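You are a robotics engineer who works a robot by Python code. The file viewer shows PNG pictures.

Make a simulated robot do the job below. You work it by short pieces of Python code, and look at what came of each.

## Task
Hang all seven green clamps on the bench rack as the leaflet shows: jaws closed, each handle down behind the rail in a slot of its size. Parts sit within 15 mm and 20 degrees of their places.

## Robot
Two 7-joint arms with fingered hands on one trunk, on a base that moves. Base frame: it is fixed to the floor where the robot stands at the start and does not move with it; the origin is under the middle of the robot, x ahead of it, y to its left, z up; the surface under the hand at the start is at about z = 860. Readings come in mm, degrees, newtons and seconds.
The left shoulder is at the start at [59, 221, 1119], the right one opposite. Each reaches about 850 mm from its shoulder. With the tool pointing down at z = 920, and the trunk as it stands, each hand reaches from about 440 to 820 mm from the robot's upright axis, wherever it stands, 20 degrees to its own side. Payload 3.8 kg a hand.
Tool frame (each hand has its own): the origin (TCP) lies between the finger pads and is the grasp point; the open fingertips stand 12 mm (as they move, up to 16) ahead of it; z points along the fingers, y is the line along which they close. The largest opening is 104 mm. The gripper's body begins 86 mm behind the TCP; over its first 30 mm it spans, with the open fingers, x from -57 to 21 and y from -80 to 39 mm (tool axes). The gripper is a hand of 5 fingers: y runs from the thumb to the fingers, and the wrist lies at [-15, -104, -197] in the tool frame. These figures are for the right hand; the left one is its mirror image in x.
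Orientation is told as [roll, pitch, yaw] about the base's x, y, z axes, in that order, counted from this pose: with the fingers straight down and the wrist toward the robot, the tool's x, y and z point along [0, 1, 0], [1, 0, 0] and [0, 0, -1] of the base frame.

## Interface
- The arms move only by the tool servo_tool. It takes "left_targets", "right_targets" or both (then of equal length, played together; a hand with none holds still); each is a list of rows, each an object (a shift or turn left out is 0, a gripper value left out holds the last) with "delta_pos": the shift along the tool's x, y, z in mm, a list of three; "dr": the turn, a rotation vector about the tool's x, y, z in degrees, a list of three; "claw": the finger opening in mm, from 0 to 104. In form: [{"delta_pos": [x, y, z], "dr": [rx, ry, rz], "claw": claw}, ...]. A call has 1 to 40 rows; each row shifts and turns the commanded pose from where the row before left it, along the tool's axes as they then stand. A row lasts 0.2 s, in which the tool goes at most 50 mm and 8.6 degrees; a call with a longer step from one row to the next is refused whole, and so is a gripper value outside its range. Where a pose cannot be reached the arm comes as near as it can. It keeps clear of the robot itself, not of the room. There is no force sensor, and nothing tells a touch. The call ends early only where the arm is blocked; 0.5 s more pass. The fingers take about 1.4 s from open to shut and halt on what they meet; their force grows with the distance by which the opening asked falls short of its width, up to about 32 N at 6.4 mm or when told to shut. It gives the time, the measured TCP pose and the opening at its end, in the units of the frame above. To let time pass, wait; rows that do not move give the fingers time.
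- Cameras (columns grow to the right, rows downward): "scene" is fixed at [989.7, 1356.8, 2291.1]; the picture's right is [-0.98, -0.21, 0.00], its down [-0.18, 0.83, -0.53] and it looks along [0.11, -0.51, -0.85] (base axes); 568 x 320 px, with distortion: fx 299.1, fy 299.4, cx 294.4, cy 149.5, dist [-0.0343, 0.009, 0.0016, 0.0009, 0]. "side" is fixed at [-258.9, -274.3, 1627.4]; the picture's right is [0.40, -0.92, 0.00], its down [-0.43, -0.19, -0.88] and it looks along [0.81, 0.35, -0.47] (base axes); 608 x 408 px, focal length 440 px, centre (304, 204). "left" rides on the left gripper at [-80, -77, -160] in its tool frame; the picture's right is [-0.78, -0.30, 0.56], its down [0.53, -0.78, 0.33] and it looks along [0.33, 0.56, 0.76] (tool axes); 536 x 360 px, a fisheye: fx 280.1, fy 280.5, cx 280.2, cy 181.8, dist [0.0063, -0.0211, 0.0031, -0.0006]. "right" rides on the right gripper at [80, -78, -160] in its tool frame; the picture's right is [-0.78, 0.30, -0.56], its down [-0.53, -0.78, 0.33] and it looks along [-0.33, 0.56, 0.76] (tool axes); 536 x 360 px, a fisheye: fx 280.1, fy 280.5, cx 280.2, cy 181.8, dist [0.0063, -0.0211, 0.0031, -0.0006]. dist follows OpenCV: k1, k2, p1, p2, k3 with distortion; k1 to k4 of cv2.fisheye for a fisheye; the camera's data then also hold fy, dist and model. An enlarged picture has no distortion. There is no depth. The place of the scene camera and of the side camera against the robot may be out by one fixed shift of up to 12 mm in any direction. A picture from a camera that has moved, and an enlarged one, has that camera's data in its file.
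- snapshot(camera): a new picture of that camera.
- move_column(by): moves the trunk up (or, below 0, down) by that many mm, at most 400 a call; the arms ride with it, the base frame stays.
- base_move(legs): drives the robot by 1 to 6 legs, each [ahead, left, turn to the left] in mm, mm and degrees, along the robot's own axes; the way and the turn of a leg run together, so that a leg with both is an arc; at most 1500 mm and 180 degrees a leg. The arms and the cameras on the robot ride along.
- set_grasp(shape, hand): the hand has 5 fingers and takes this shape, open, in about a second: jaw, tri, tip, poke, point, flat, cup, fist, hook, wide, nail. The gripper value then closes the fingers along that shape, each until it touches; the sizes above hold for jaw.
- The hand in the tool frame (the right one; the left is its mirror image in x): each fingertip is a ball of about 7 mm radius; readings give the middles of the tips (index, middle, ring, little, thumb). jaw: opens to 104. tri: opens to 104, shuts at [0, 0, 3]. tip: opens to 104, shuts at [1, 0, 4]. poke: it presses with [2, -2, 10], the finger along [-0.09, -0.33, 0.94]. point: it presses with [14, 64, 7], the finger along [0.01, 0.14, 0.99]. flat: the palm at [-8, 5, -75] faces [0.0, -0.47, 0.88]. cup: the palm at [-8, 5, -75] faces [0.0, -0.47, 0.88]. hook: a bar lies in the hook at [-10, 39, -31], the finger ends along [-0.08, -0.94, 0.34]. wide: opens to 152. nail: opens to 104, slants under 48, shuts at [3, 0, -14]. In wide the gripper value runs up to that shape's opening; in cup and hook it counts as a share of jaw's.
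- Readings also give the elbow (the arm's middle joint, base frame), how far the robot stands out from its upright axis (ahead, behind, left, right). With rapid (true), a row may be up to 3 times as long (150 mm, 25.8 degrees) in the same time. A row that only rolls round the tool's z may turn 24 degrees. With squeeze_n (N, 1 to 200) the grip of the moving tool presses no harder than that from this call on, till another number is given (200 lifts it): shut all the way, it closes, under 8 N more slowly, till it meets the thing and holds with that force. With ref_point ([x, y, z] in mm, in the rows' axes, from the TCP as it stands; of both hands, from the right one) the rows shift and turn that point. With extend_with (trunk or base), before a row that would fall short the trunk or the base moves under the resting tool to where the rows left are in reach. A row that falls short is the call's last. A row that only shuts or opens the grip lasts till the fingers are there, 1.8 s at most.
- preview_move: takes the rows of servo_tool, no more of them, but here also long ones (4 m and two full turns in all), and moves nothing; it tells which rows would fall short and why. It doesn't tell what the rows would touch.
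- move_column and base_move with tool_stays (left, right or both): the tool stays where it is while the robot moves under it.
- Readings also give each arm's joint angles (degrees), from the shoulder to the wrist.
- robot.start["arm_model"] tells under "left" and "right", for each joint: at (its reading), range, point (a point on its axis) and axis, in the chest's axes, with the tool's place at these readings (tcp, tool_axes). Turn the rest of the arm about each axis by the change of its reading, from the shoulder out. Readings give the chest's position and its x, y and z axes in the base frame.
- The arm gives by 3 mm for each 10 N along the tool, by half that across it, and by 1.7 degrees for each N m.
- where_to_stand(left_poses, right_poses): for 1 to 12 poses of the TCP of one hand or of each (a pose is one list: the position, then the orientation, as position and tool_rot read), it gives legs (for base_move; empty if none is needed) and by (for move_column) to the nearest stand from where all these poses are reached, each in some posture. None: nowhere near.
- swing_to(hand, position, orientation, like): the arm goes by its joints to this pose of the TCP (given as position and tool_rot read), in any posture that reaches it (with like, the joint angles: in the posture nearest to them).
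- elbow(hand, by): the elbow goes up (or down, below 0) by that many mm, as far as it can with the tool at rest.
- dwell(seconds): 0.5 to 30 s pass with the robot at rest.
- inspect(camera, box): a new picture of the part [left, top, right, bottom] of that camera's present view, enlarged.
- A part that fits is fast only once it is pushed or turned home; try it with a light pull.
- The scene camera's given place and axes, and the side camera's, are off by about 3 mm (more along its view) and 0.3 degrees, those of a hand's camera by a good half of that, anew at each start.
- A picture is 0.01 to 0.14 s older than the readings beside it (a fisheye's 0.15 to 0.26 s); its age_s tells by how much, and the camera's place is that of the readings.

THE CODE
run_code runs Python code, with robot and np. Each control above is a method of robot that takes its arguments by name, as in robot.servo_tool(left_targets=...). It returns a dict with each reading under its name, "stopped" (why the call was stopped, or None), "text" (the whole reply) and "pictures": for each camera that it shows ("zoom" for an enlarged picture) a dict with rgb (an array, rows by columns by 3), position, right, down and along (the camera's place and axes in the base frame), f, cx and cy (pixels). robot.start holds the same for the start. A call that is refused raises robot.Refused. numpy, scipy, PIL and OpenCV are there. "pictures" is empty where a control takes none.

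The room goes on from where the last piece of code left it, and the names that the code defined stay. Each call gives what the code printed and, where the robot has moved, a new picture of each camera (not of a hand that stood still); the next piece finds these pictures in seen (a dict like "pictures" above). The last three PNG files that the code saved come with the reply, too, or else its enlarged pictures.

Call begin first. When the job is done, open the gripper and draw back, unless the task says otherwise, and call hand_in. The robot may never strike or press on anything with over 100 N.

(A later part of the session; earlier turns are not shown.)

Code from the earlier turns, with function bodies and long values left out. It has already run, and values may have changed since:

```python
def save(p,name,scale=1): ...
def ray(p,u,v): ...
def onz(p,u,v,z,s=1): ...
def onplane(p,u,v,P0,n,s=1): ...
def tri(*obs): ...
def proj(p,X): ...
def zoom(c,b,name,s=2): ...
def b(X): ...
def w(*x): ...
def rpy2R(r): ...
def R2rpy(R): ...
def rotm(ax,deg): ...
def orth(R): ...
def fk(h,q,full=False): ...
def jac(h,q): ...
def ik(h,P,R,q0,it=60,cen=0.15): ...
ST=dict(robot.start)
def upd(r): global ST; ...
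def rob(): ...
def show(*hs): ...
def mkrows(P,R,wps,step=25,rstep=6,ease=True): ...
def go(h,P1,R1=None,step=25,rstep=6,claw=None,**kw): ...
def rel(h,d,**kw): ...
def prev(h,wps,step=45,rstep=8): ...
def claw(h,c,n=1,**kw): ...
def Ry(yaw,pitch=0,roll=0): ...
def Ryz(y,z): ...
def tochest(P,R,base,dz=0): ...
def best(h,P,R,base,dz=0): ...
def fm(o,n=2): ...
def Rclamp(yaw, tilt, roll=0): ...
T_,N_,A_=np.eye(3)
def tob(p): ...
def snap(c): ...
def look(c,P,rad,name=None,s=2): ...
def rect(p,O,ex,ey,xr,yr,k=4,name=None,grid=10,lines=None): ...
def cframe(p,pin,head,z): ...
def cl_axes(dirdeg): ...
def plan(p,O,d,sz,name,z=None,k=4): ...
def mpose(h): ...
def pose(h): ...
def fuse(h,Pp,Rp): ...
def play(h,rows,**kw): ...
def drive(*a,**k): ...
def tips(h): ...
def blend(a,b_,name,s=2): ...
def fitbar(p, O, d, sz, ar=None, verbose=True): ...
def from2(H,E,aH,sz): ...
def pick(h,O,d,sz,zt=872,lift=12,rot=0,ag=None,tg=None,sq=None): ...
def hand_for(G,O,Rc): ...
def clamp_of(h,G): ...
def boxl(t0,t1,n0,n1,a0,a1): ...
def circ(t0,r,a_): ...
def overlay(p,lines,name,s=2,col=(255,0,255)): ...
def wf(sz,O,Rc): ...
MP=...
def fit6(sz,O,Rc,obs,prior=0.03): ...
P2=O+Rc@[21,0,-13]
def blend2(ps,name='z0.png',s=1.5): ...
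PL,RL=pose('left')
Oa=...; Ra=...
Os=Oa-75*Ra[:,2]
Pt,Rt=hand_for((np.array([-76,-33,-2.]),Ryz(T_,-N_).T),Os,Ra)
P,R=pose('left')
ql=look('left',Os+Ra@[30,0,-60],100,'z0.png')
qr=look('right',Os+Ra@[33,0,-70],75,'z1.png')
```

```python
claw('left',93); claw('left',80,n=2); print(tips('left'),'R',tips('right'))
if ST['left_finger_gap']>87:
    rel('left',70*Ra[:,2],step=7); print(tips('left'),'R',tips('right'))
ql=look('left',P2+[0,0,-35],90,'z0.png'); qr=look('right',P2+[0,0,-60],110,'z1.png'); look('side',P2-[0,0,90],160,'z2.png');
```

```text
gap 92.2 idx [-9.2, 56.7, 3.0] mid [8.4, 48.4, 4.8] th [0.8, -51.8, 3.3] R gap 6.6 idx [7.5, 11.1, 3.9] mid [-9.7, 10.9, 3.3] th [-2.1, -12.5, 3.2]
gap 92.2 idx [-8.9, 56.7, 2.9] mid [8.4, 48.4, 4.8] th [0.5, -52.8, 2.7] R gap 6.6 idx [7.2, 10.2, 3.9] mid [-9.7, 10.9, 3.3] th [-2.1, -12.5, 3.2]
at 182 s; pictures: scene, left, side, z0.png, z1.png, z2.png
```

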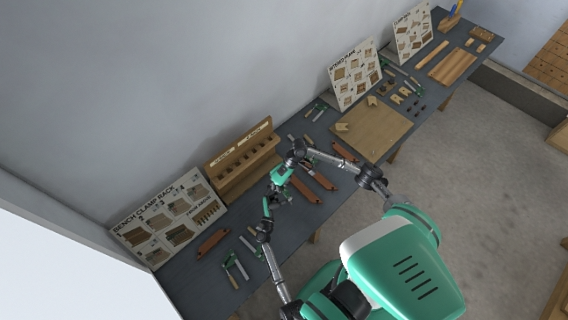

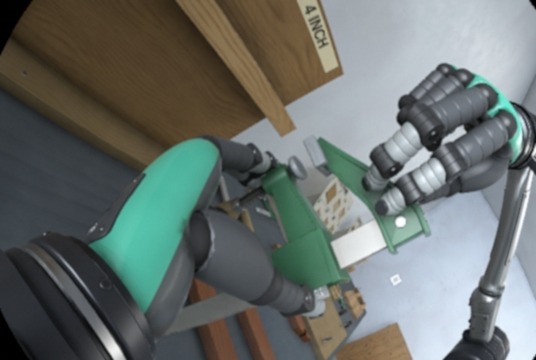

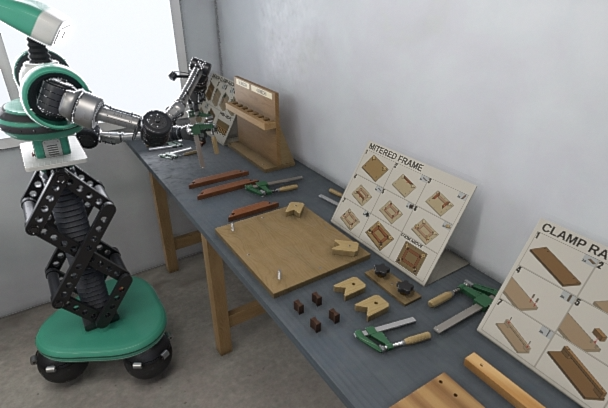

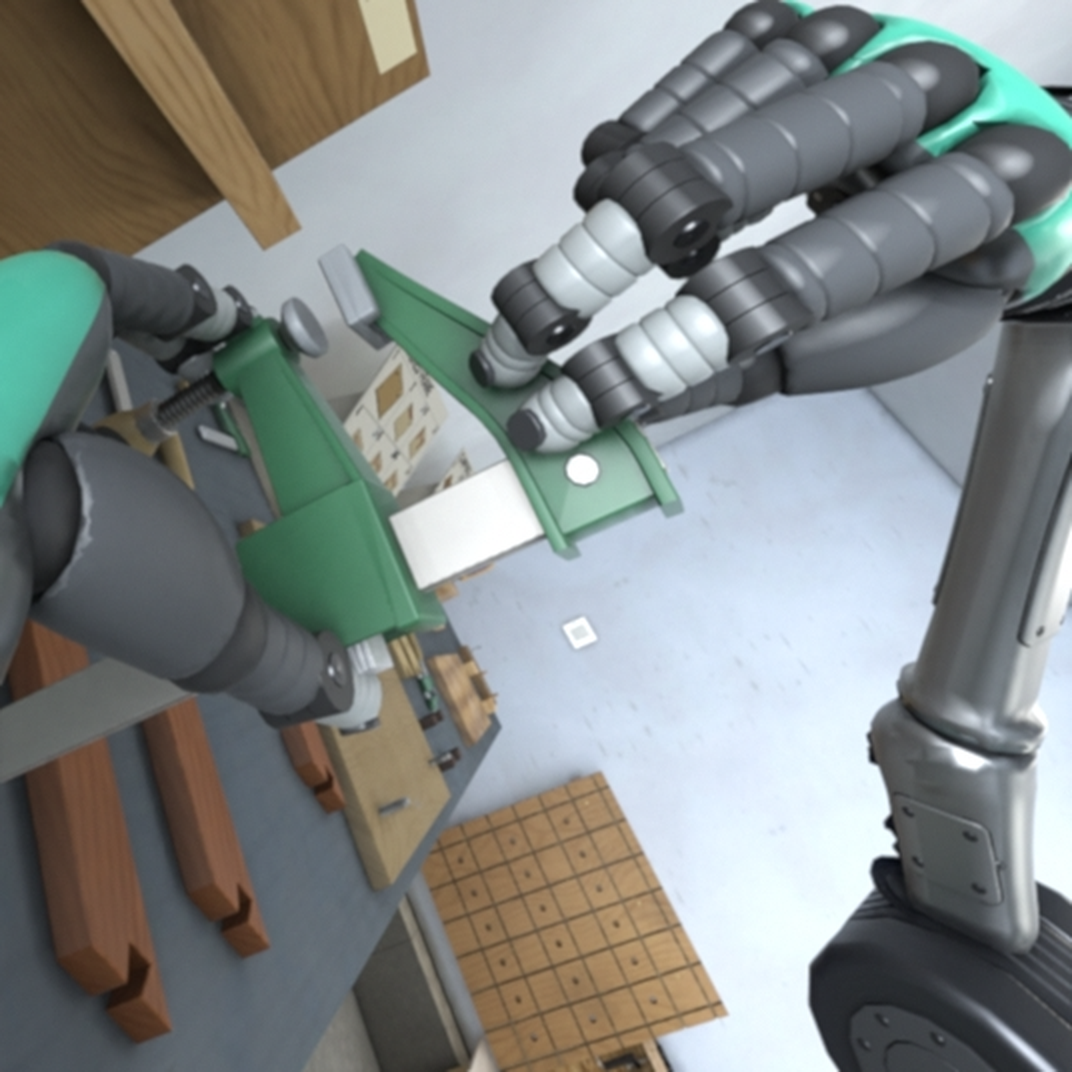

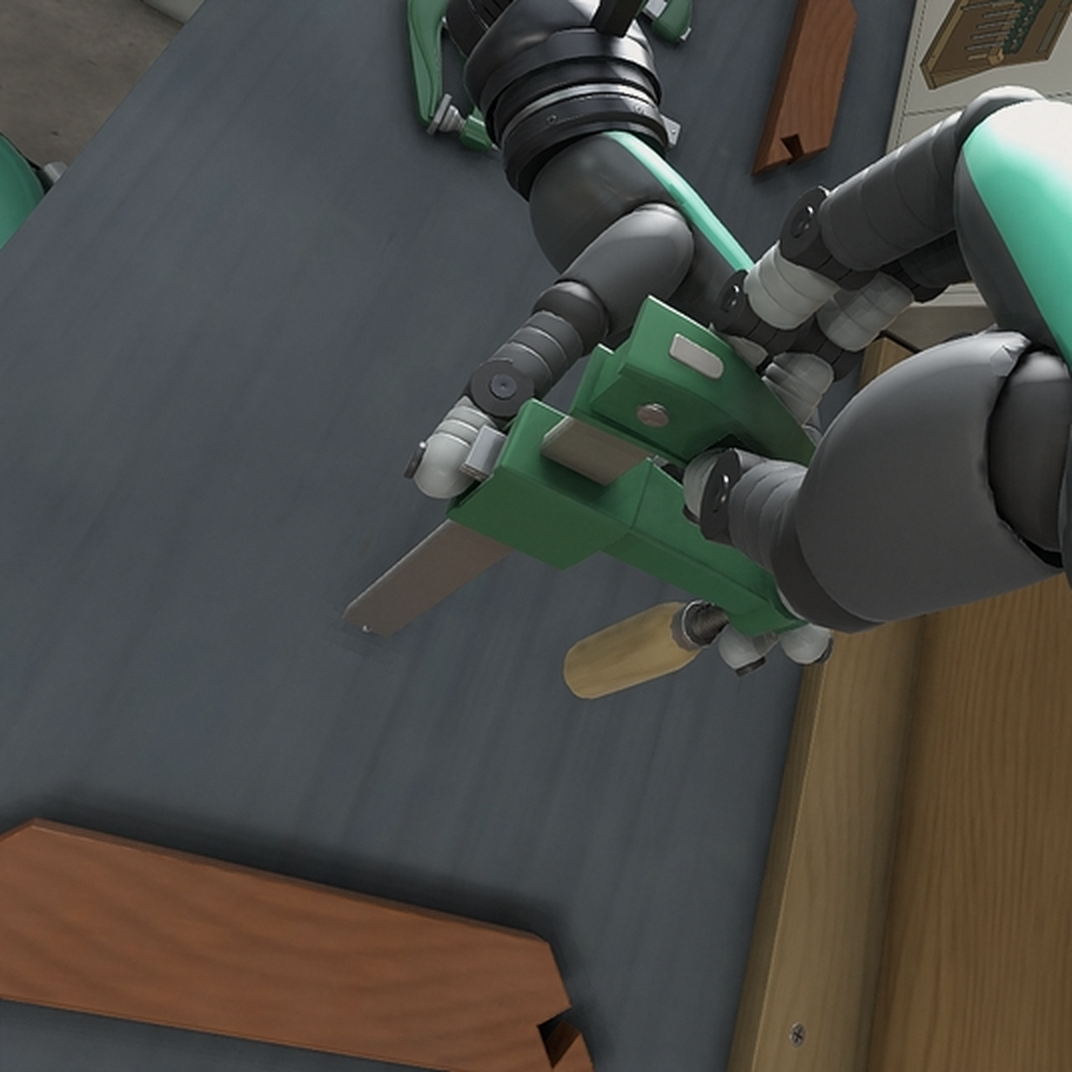

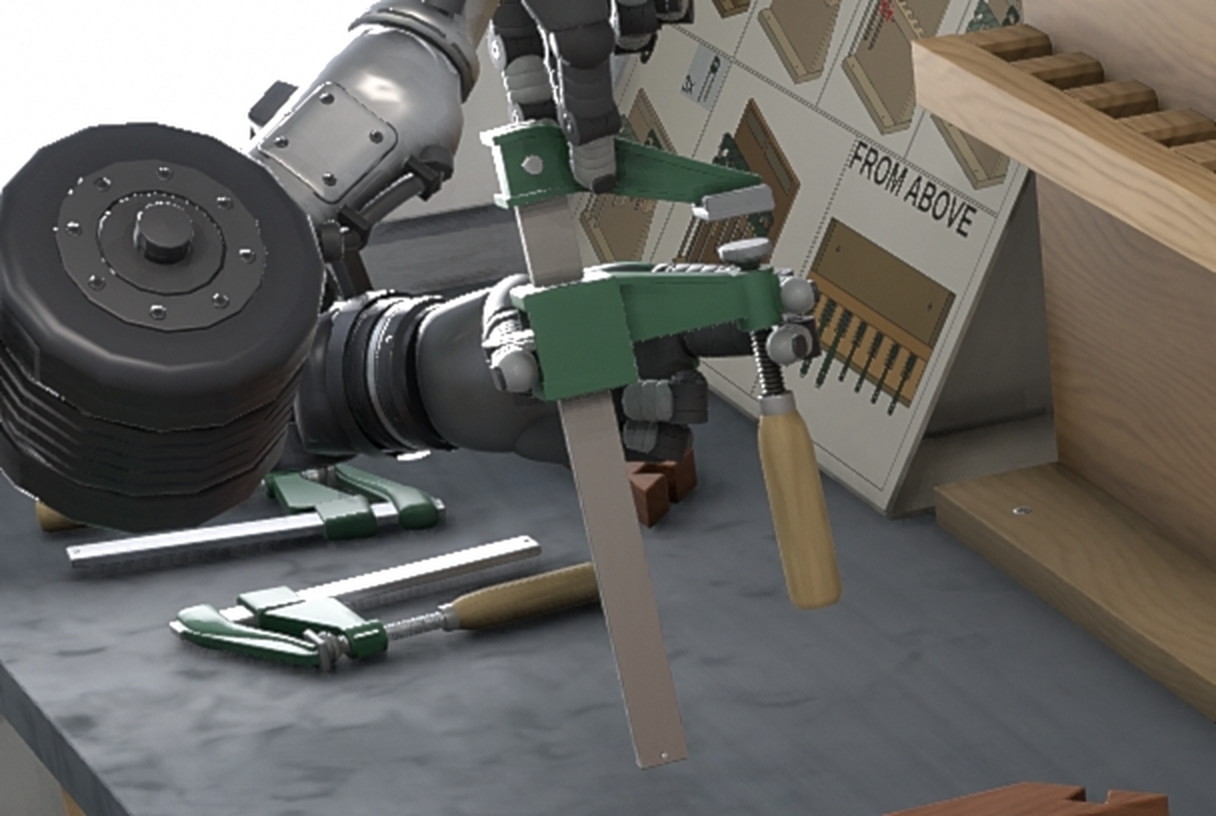

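```python
rel('left',11*Ra[:,2],step=3); look('side',P2-[0,0,50],100,'z2.png')
claw('right',16); claw('right',45); print(tips('left'))
rel('right',[0,0,80],step=15); upd(robot.set_grasp(shape='jaw',hand='right')); claw('right',48)
G=(np.array([-76,-33,-5.]),Ryz(T_,-N_).T@rotm([0,1,0],-2))
go('left',*hand_for(G,[500,1330,1122],Rclamp(-5,0)),step=6,rstep=2); print(tips('left'))
O,Rc=clamp_of('left',G)
qr=look('right',O+[25,0,-70],110); overlay(qr,wf(6,O,Rc),'z0.png')
ql=look('left',O+[25,0,-50],110); overlay(ql,wf(6,O,Rc),'z1.png')
```

```text
gap 91.5 idx [-7.9, 57.2, 3.3] mid [10.3, 47.2, 5.4] th [1.1, -51.9, 2.8]
gap 92.5 idx [-9.0, 56.4, 3.9] mid [10.7, 46.1, 6.2] th [1.3, -54.0, 2.8]
at 193 s; pictures: scene, right, left, side, z2.png, z0.png, z1.png
```

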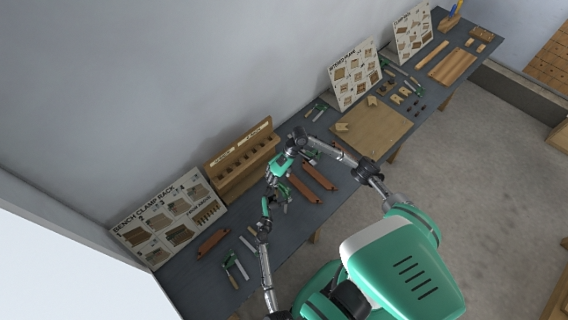

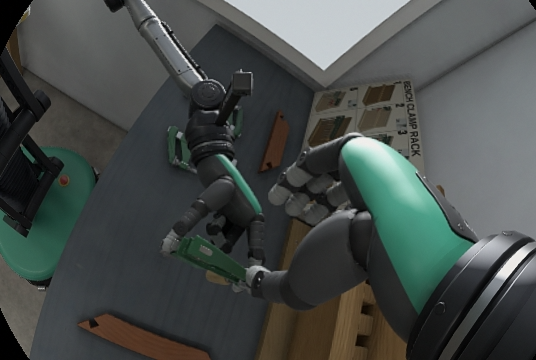

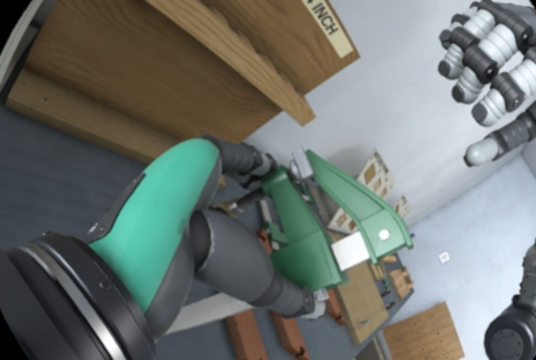

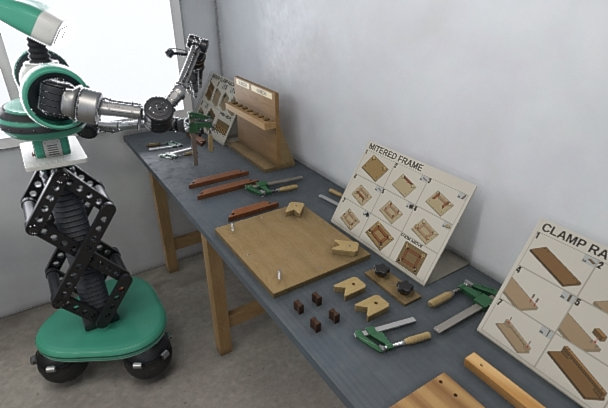

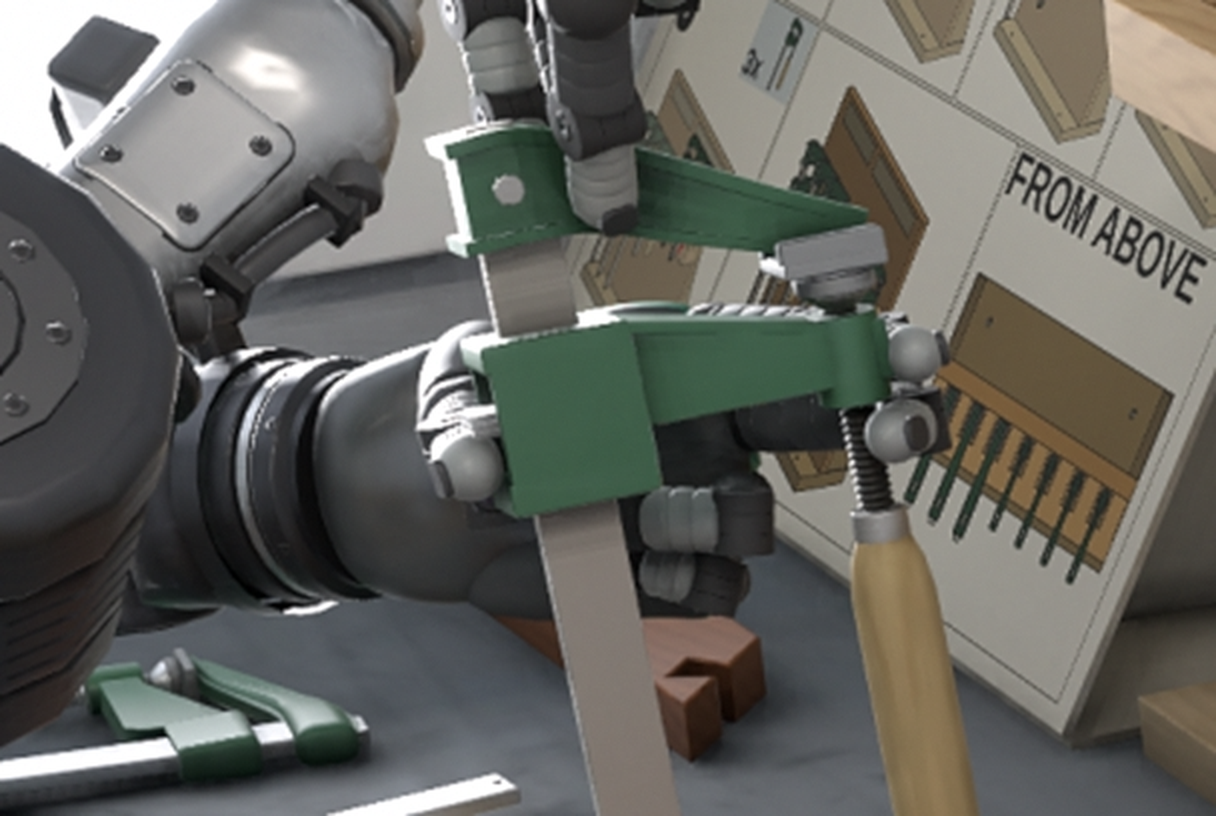

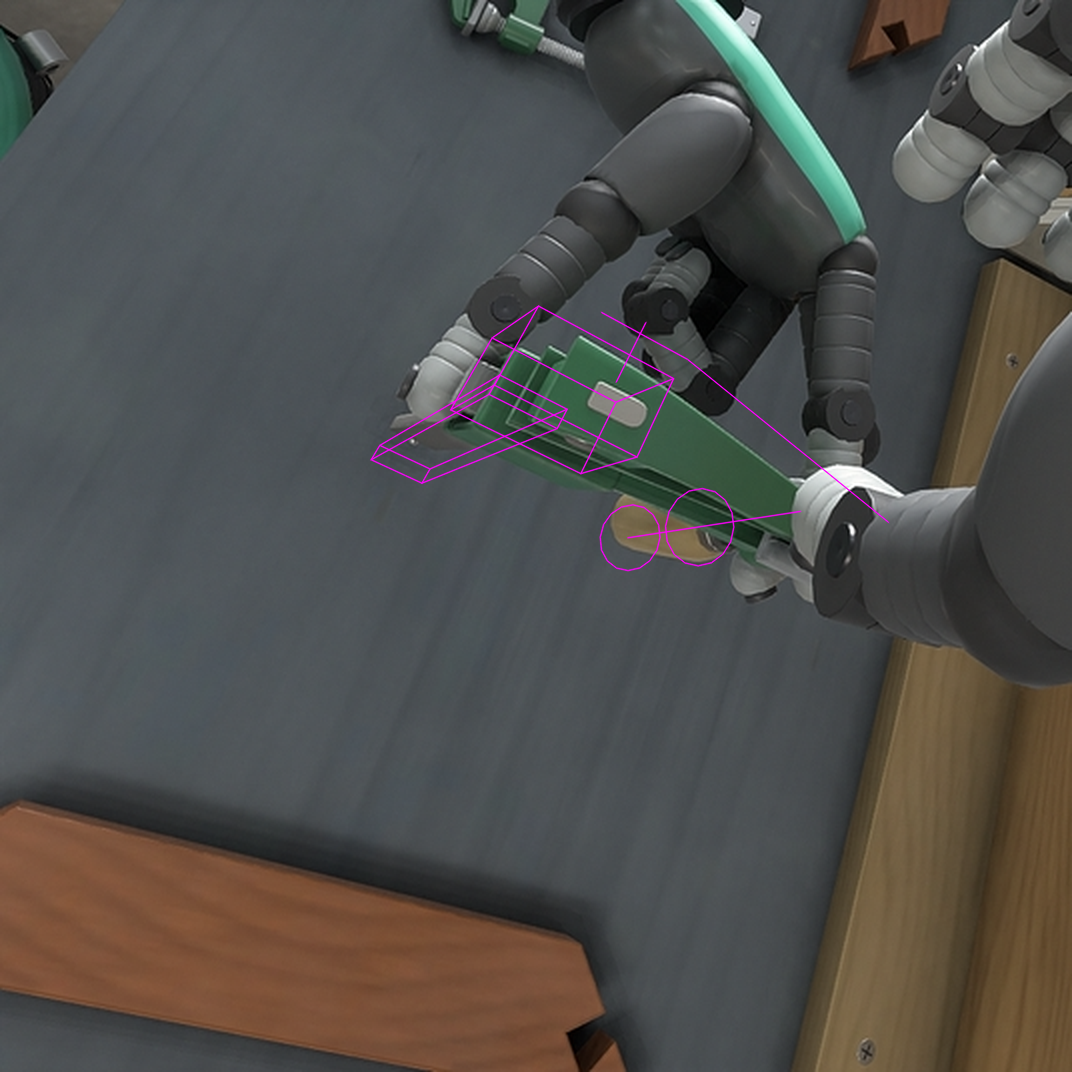

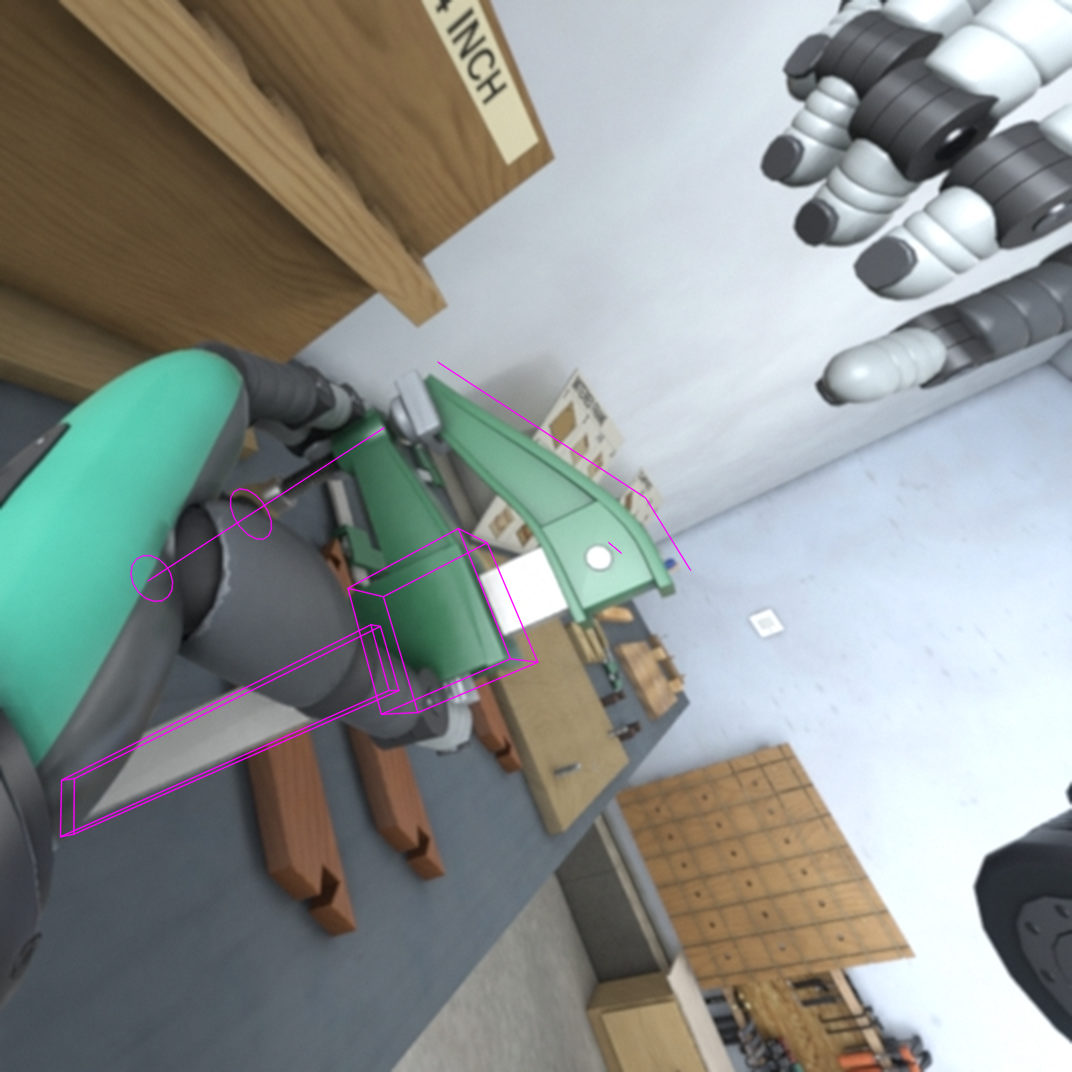

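```python
MP[6].update(tab=(-20,0,-63),tip=(82,0,-33),fer=(71,0,-106))
O2,Rc2=fit6(6,O,Rc,[(qr,'top',617,404),(qr,'riv-',577,441),(qr,'pin-',413,440),(ql,'riv+',599,557),(ql,'tip',430,379),(ql,'tab',461,691),(ql,'fer',270,498),(qr,'fer',706,543)],prior=0.01)
P,R=pose('left'); G=(R.T@(O2-P),R.T@Rc2)
go('left',*hand_for(G,[500,1330,1120],Rclamp(-5,0)),step=5,rstep=2); print(tips('left'))
O,Rc=clamp_of('left',G); P2=O+Rc@[14,0,-57]; R2=Rc@Ryz(N_,-A_)
go('right',P2+[0,0,75],R2,step=15,claw=42)
qr=look('right',O+[25,0,-50],90); overlay(qr,wf(6,O,Rc),'z0.png')
ql=look('left',O+[25,0,-30],100); overlay(ql,wf(6,O,Rc),'z1.png')
```

```text
O [ 501.2 1317.1 1114.7] rpy [ 6.   0.7 -6. ] res [1.5 1.6 0.5 1.6 1.7 3.3 2.8 3.2]
gap 92.1 idx [-9.0, 56.4, 3.9] mid [10.7, 46.1, 6.2] th [0.0, -53.8, 3.5]
at 196 s; pictures: scene, right, left, side, z0.png, z1.png
```

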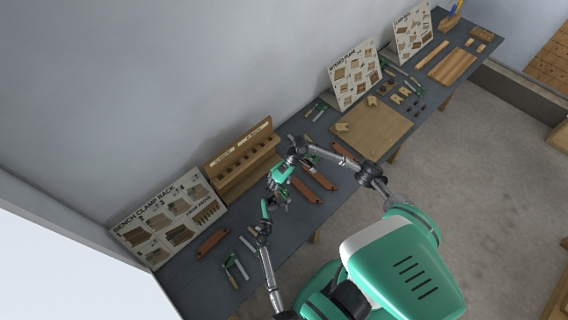

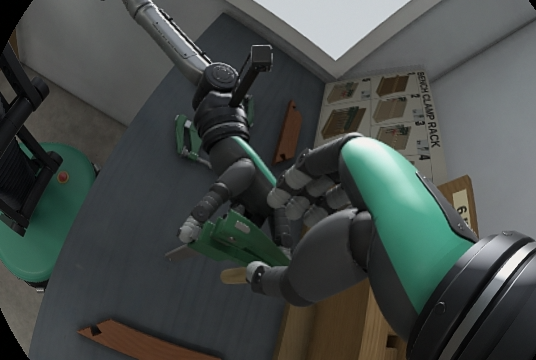

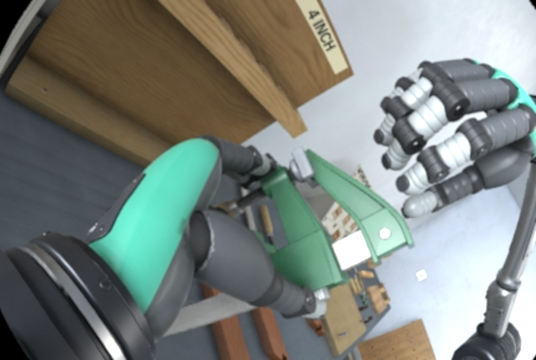

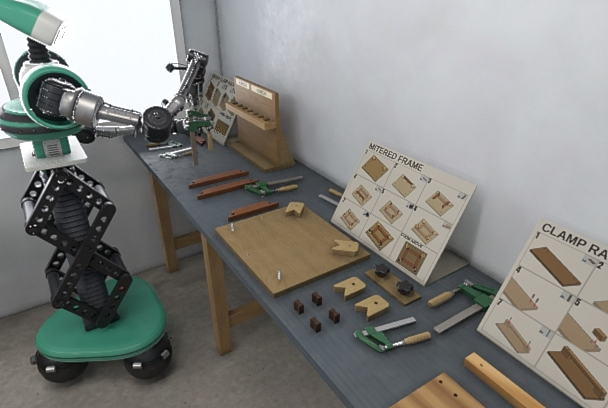

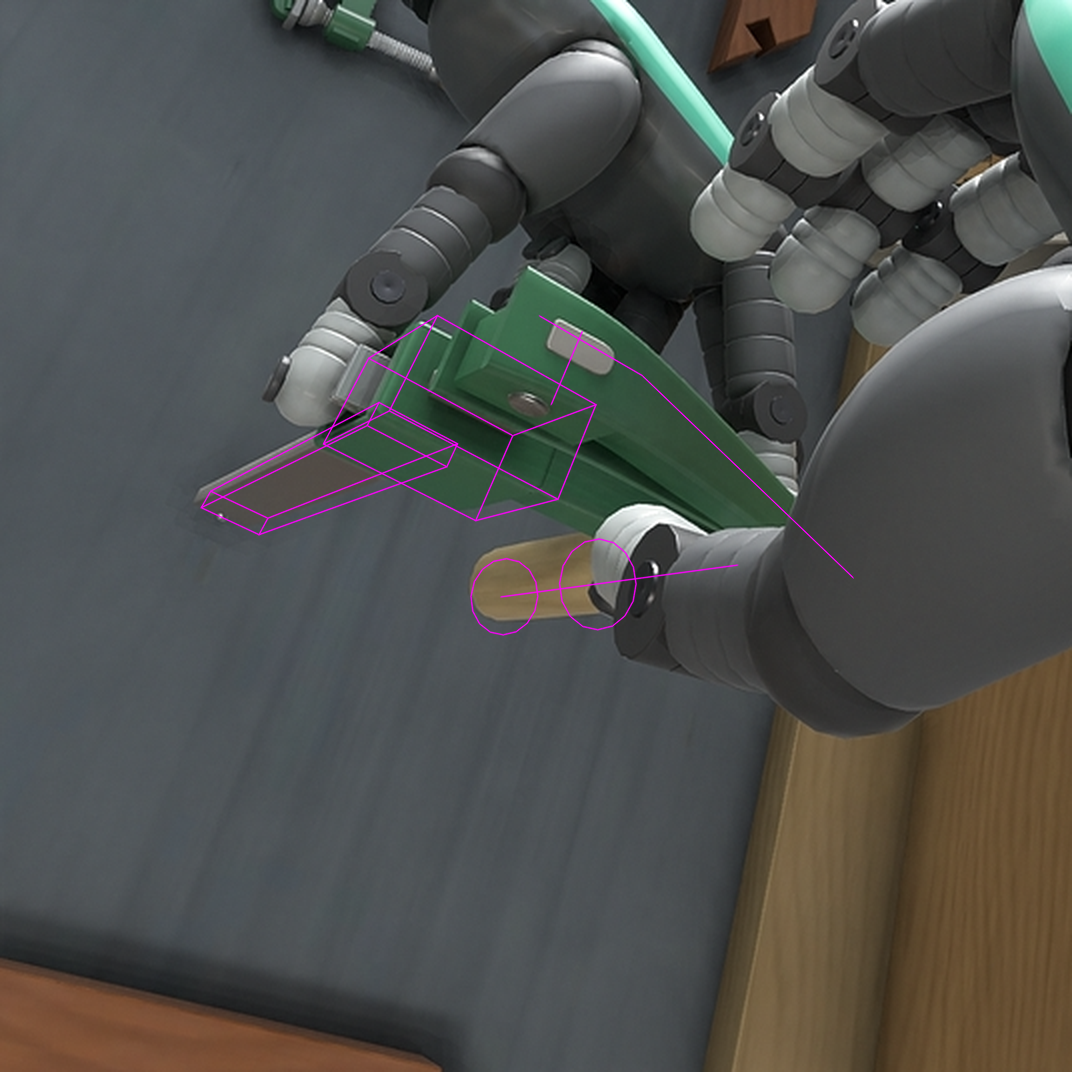

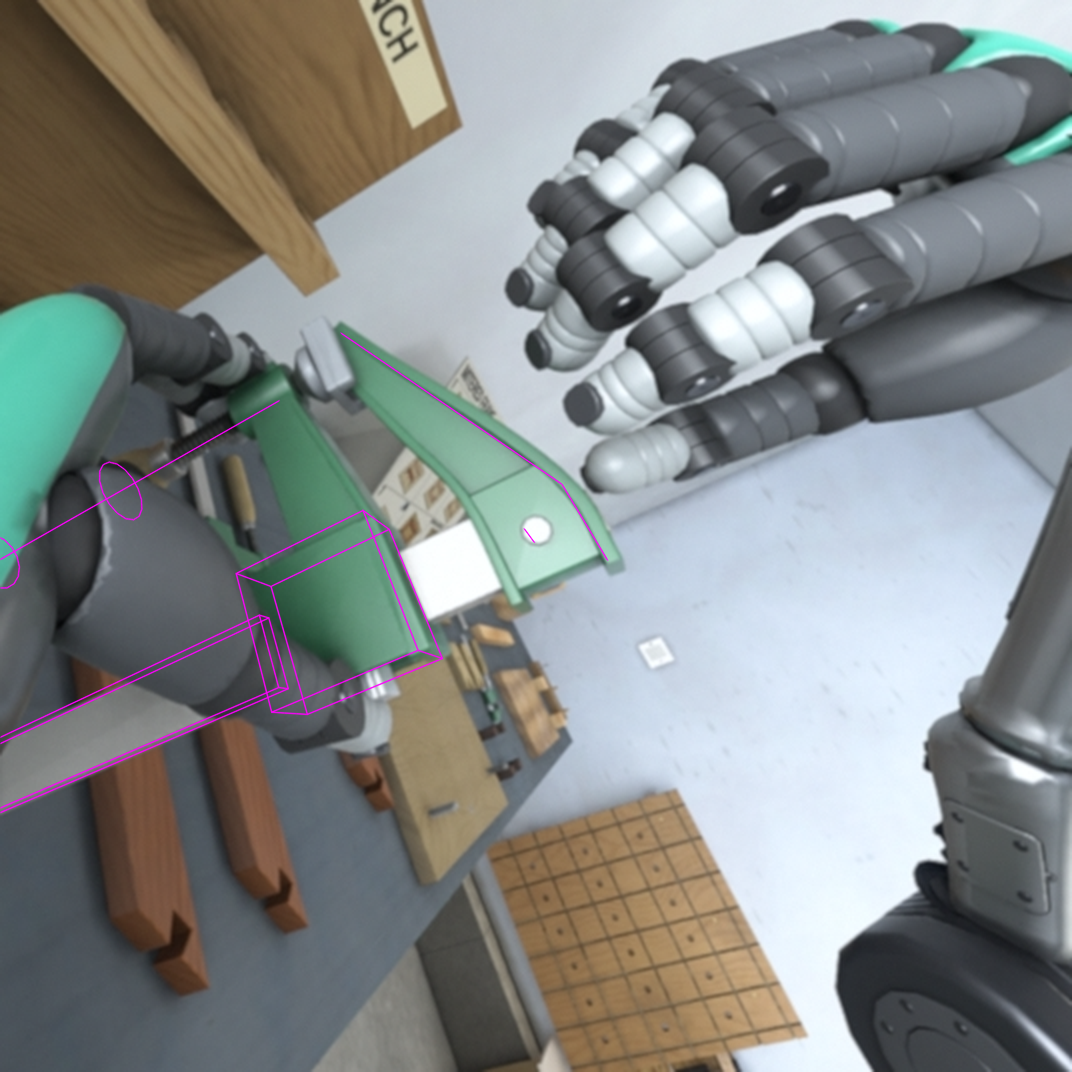

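```python
go('right',P2+[0,0,8],R2,step=10); go('right',P2,R2,step=4); print(tips('right'),tips('left'))
look('right',P2,65,'z0.png'); look('left',P2+[0,0,15],70,'z1.png'); look('side',P2,100,'z2.png');
```

```text
gap 41.9 idx [5.4, 28.3, 4.6] mid [-11.3, 27.2, 4.3] th [0.5, -28.8, 2.8] gap 92.0 idx [-9.0, 56.4, 3.9] mid [10.7, 46.1, 6.2] th [1.3, -53.7, 3.0]
at 199 s; pictures: scene, right, side, z0.png, z1.png, z2.png
```

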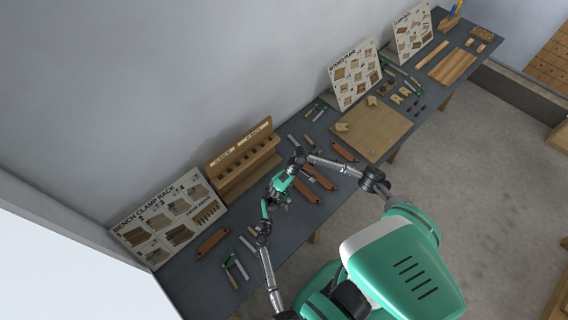

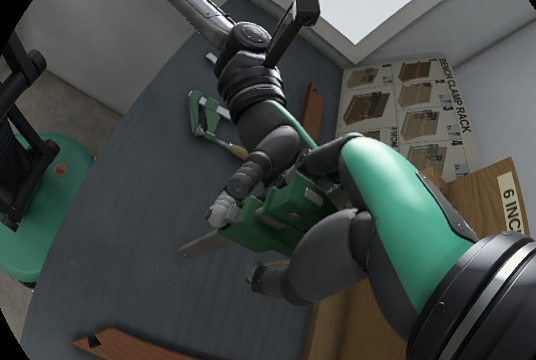

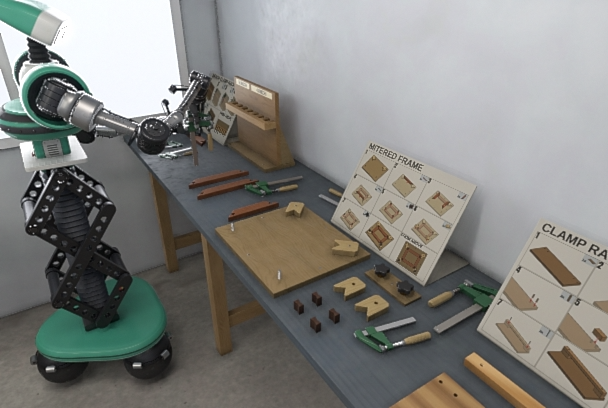

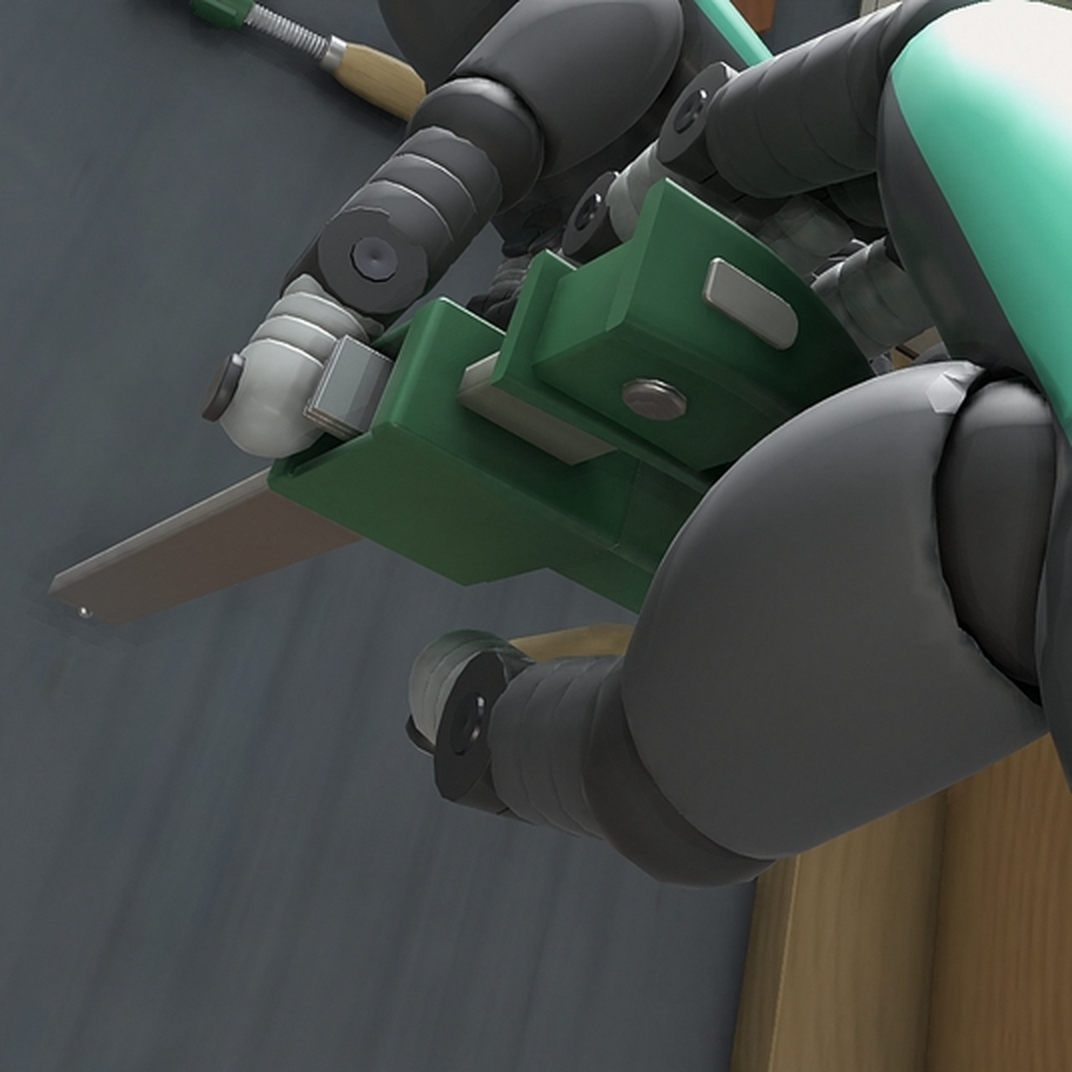

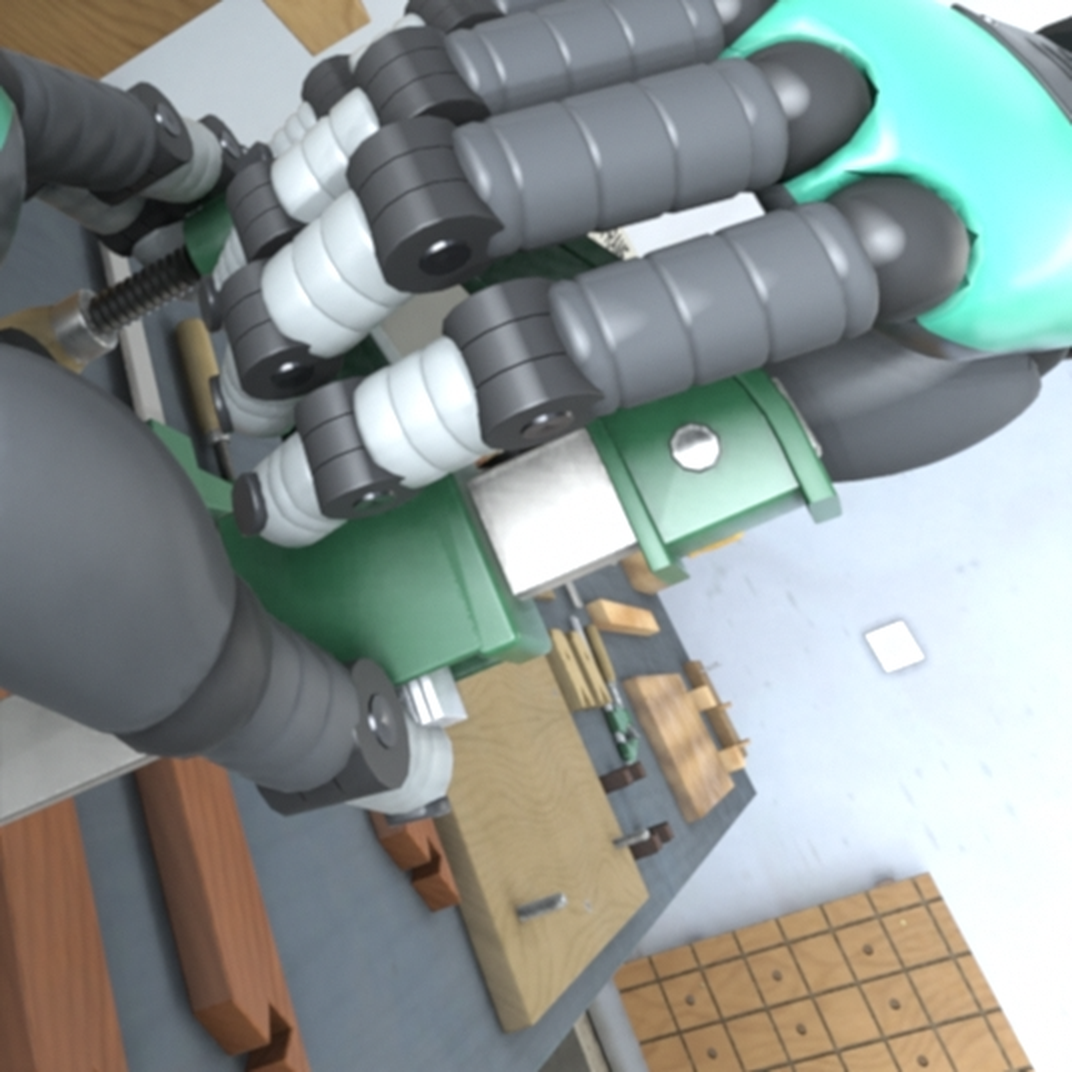

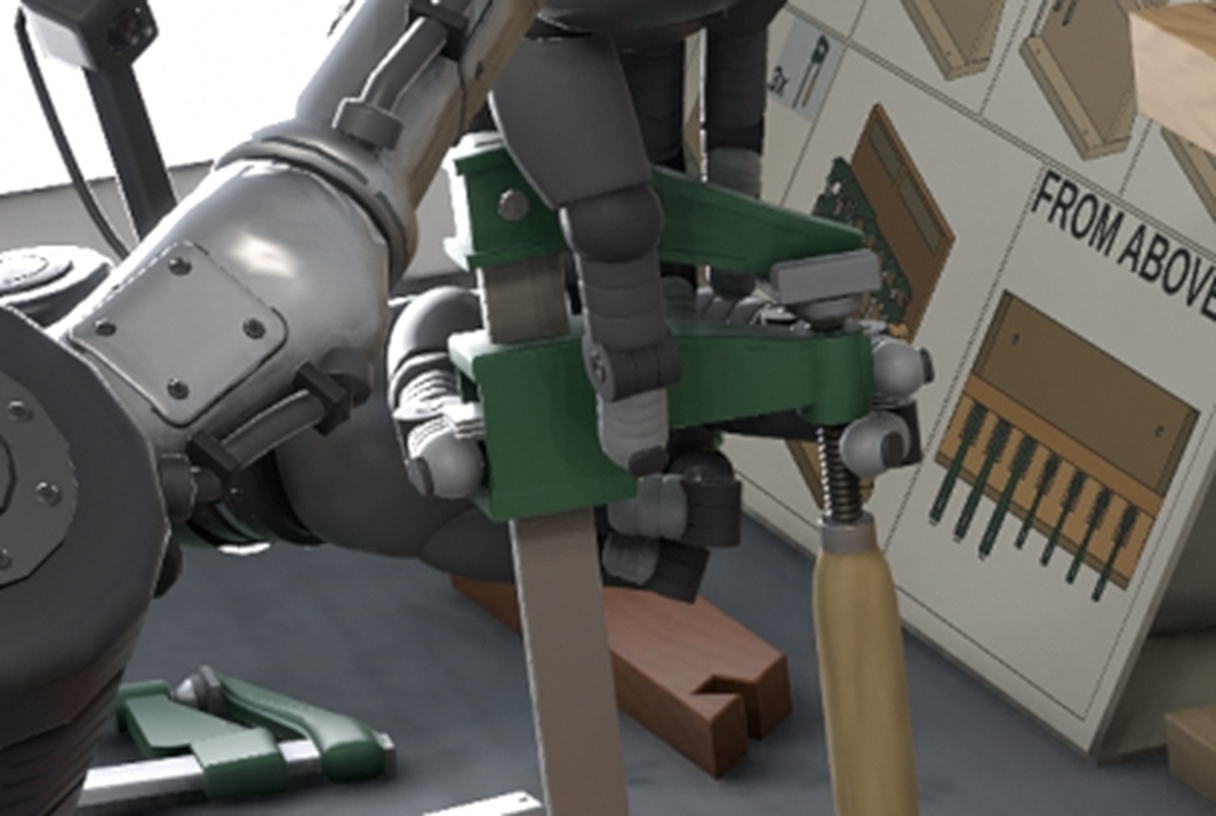

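```python
p0=snap('right')
claw('right',24); print(ST['right_finger_gap'],ST['right_fingertips'])
claw('right',0,n=3); print(ST['right_finger_gap'],ST['right_fingertips']); p1=snap('right')
upd(robot.dwell(seconds=1)); print(ST['right_finger_gap'],ST['right_fingertips'])
look('left',P2+[0,0,15],70,'z1.png')
if ST['right_finger_gap']>10:
    claw('left',97,n=2); print('L',tips('left')); print(ST['right_finger_gap'],ST['right_fingertips'])
p2=snap('right'); blend2([p0,p1,p2]); look('side',P2,100,'z2.png');
```

```text
22.1 [[5.4, 18.6, 4.7], [-10.5, 19.2, 3.9], [-26.5, 20.3, 1.0], [-42.7, 22.4, -11.7], [-0.4, -21.6, 2.9]]
12.1 [[6.3, 13.8, 4.5], [-10.8, 11.7, 3.8], [-27.9, 12.6, 0.4], [-42.6, 13.8, -12.2], [-0.3, -13.8, 2.7]]
9.4 [[9.1, 13.1, 3.3], [-11.0, 11.4, 4.0], [-27.3, 12.3, -0.6], [-42.0, 13.8, -11.5], [1.4, -14.2, 3.2]]
at 203 s; pictures: scene, right, side, z1.png, z0.png, z2.png
```

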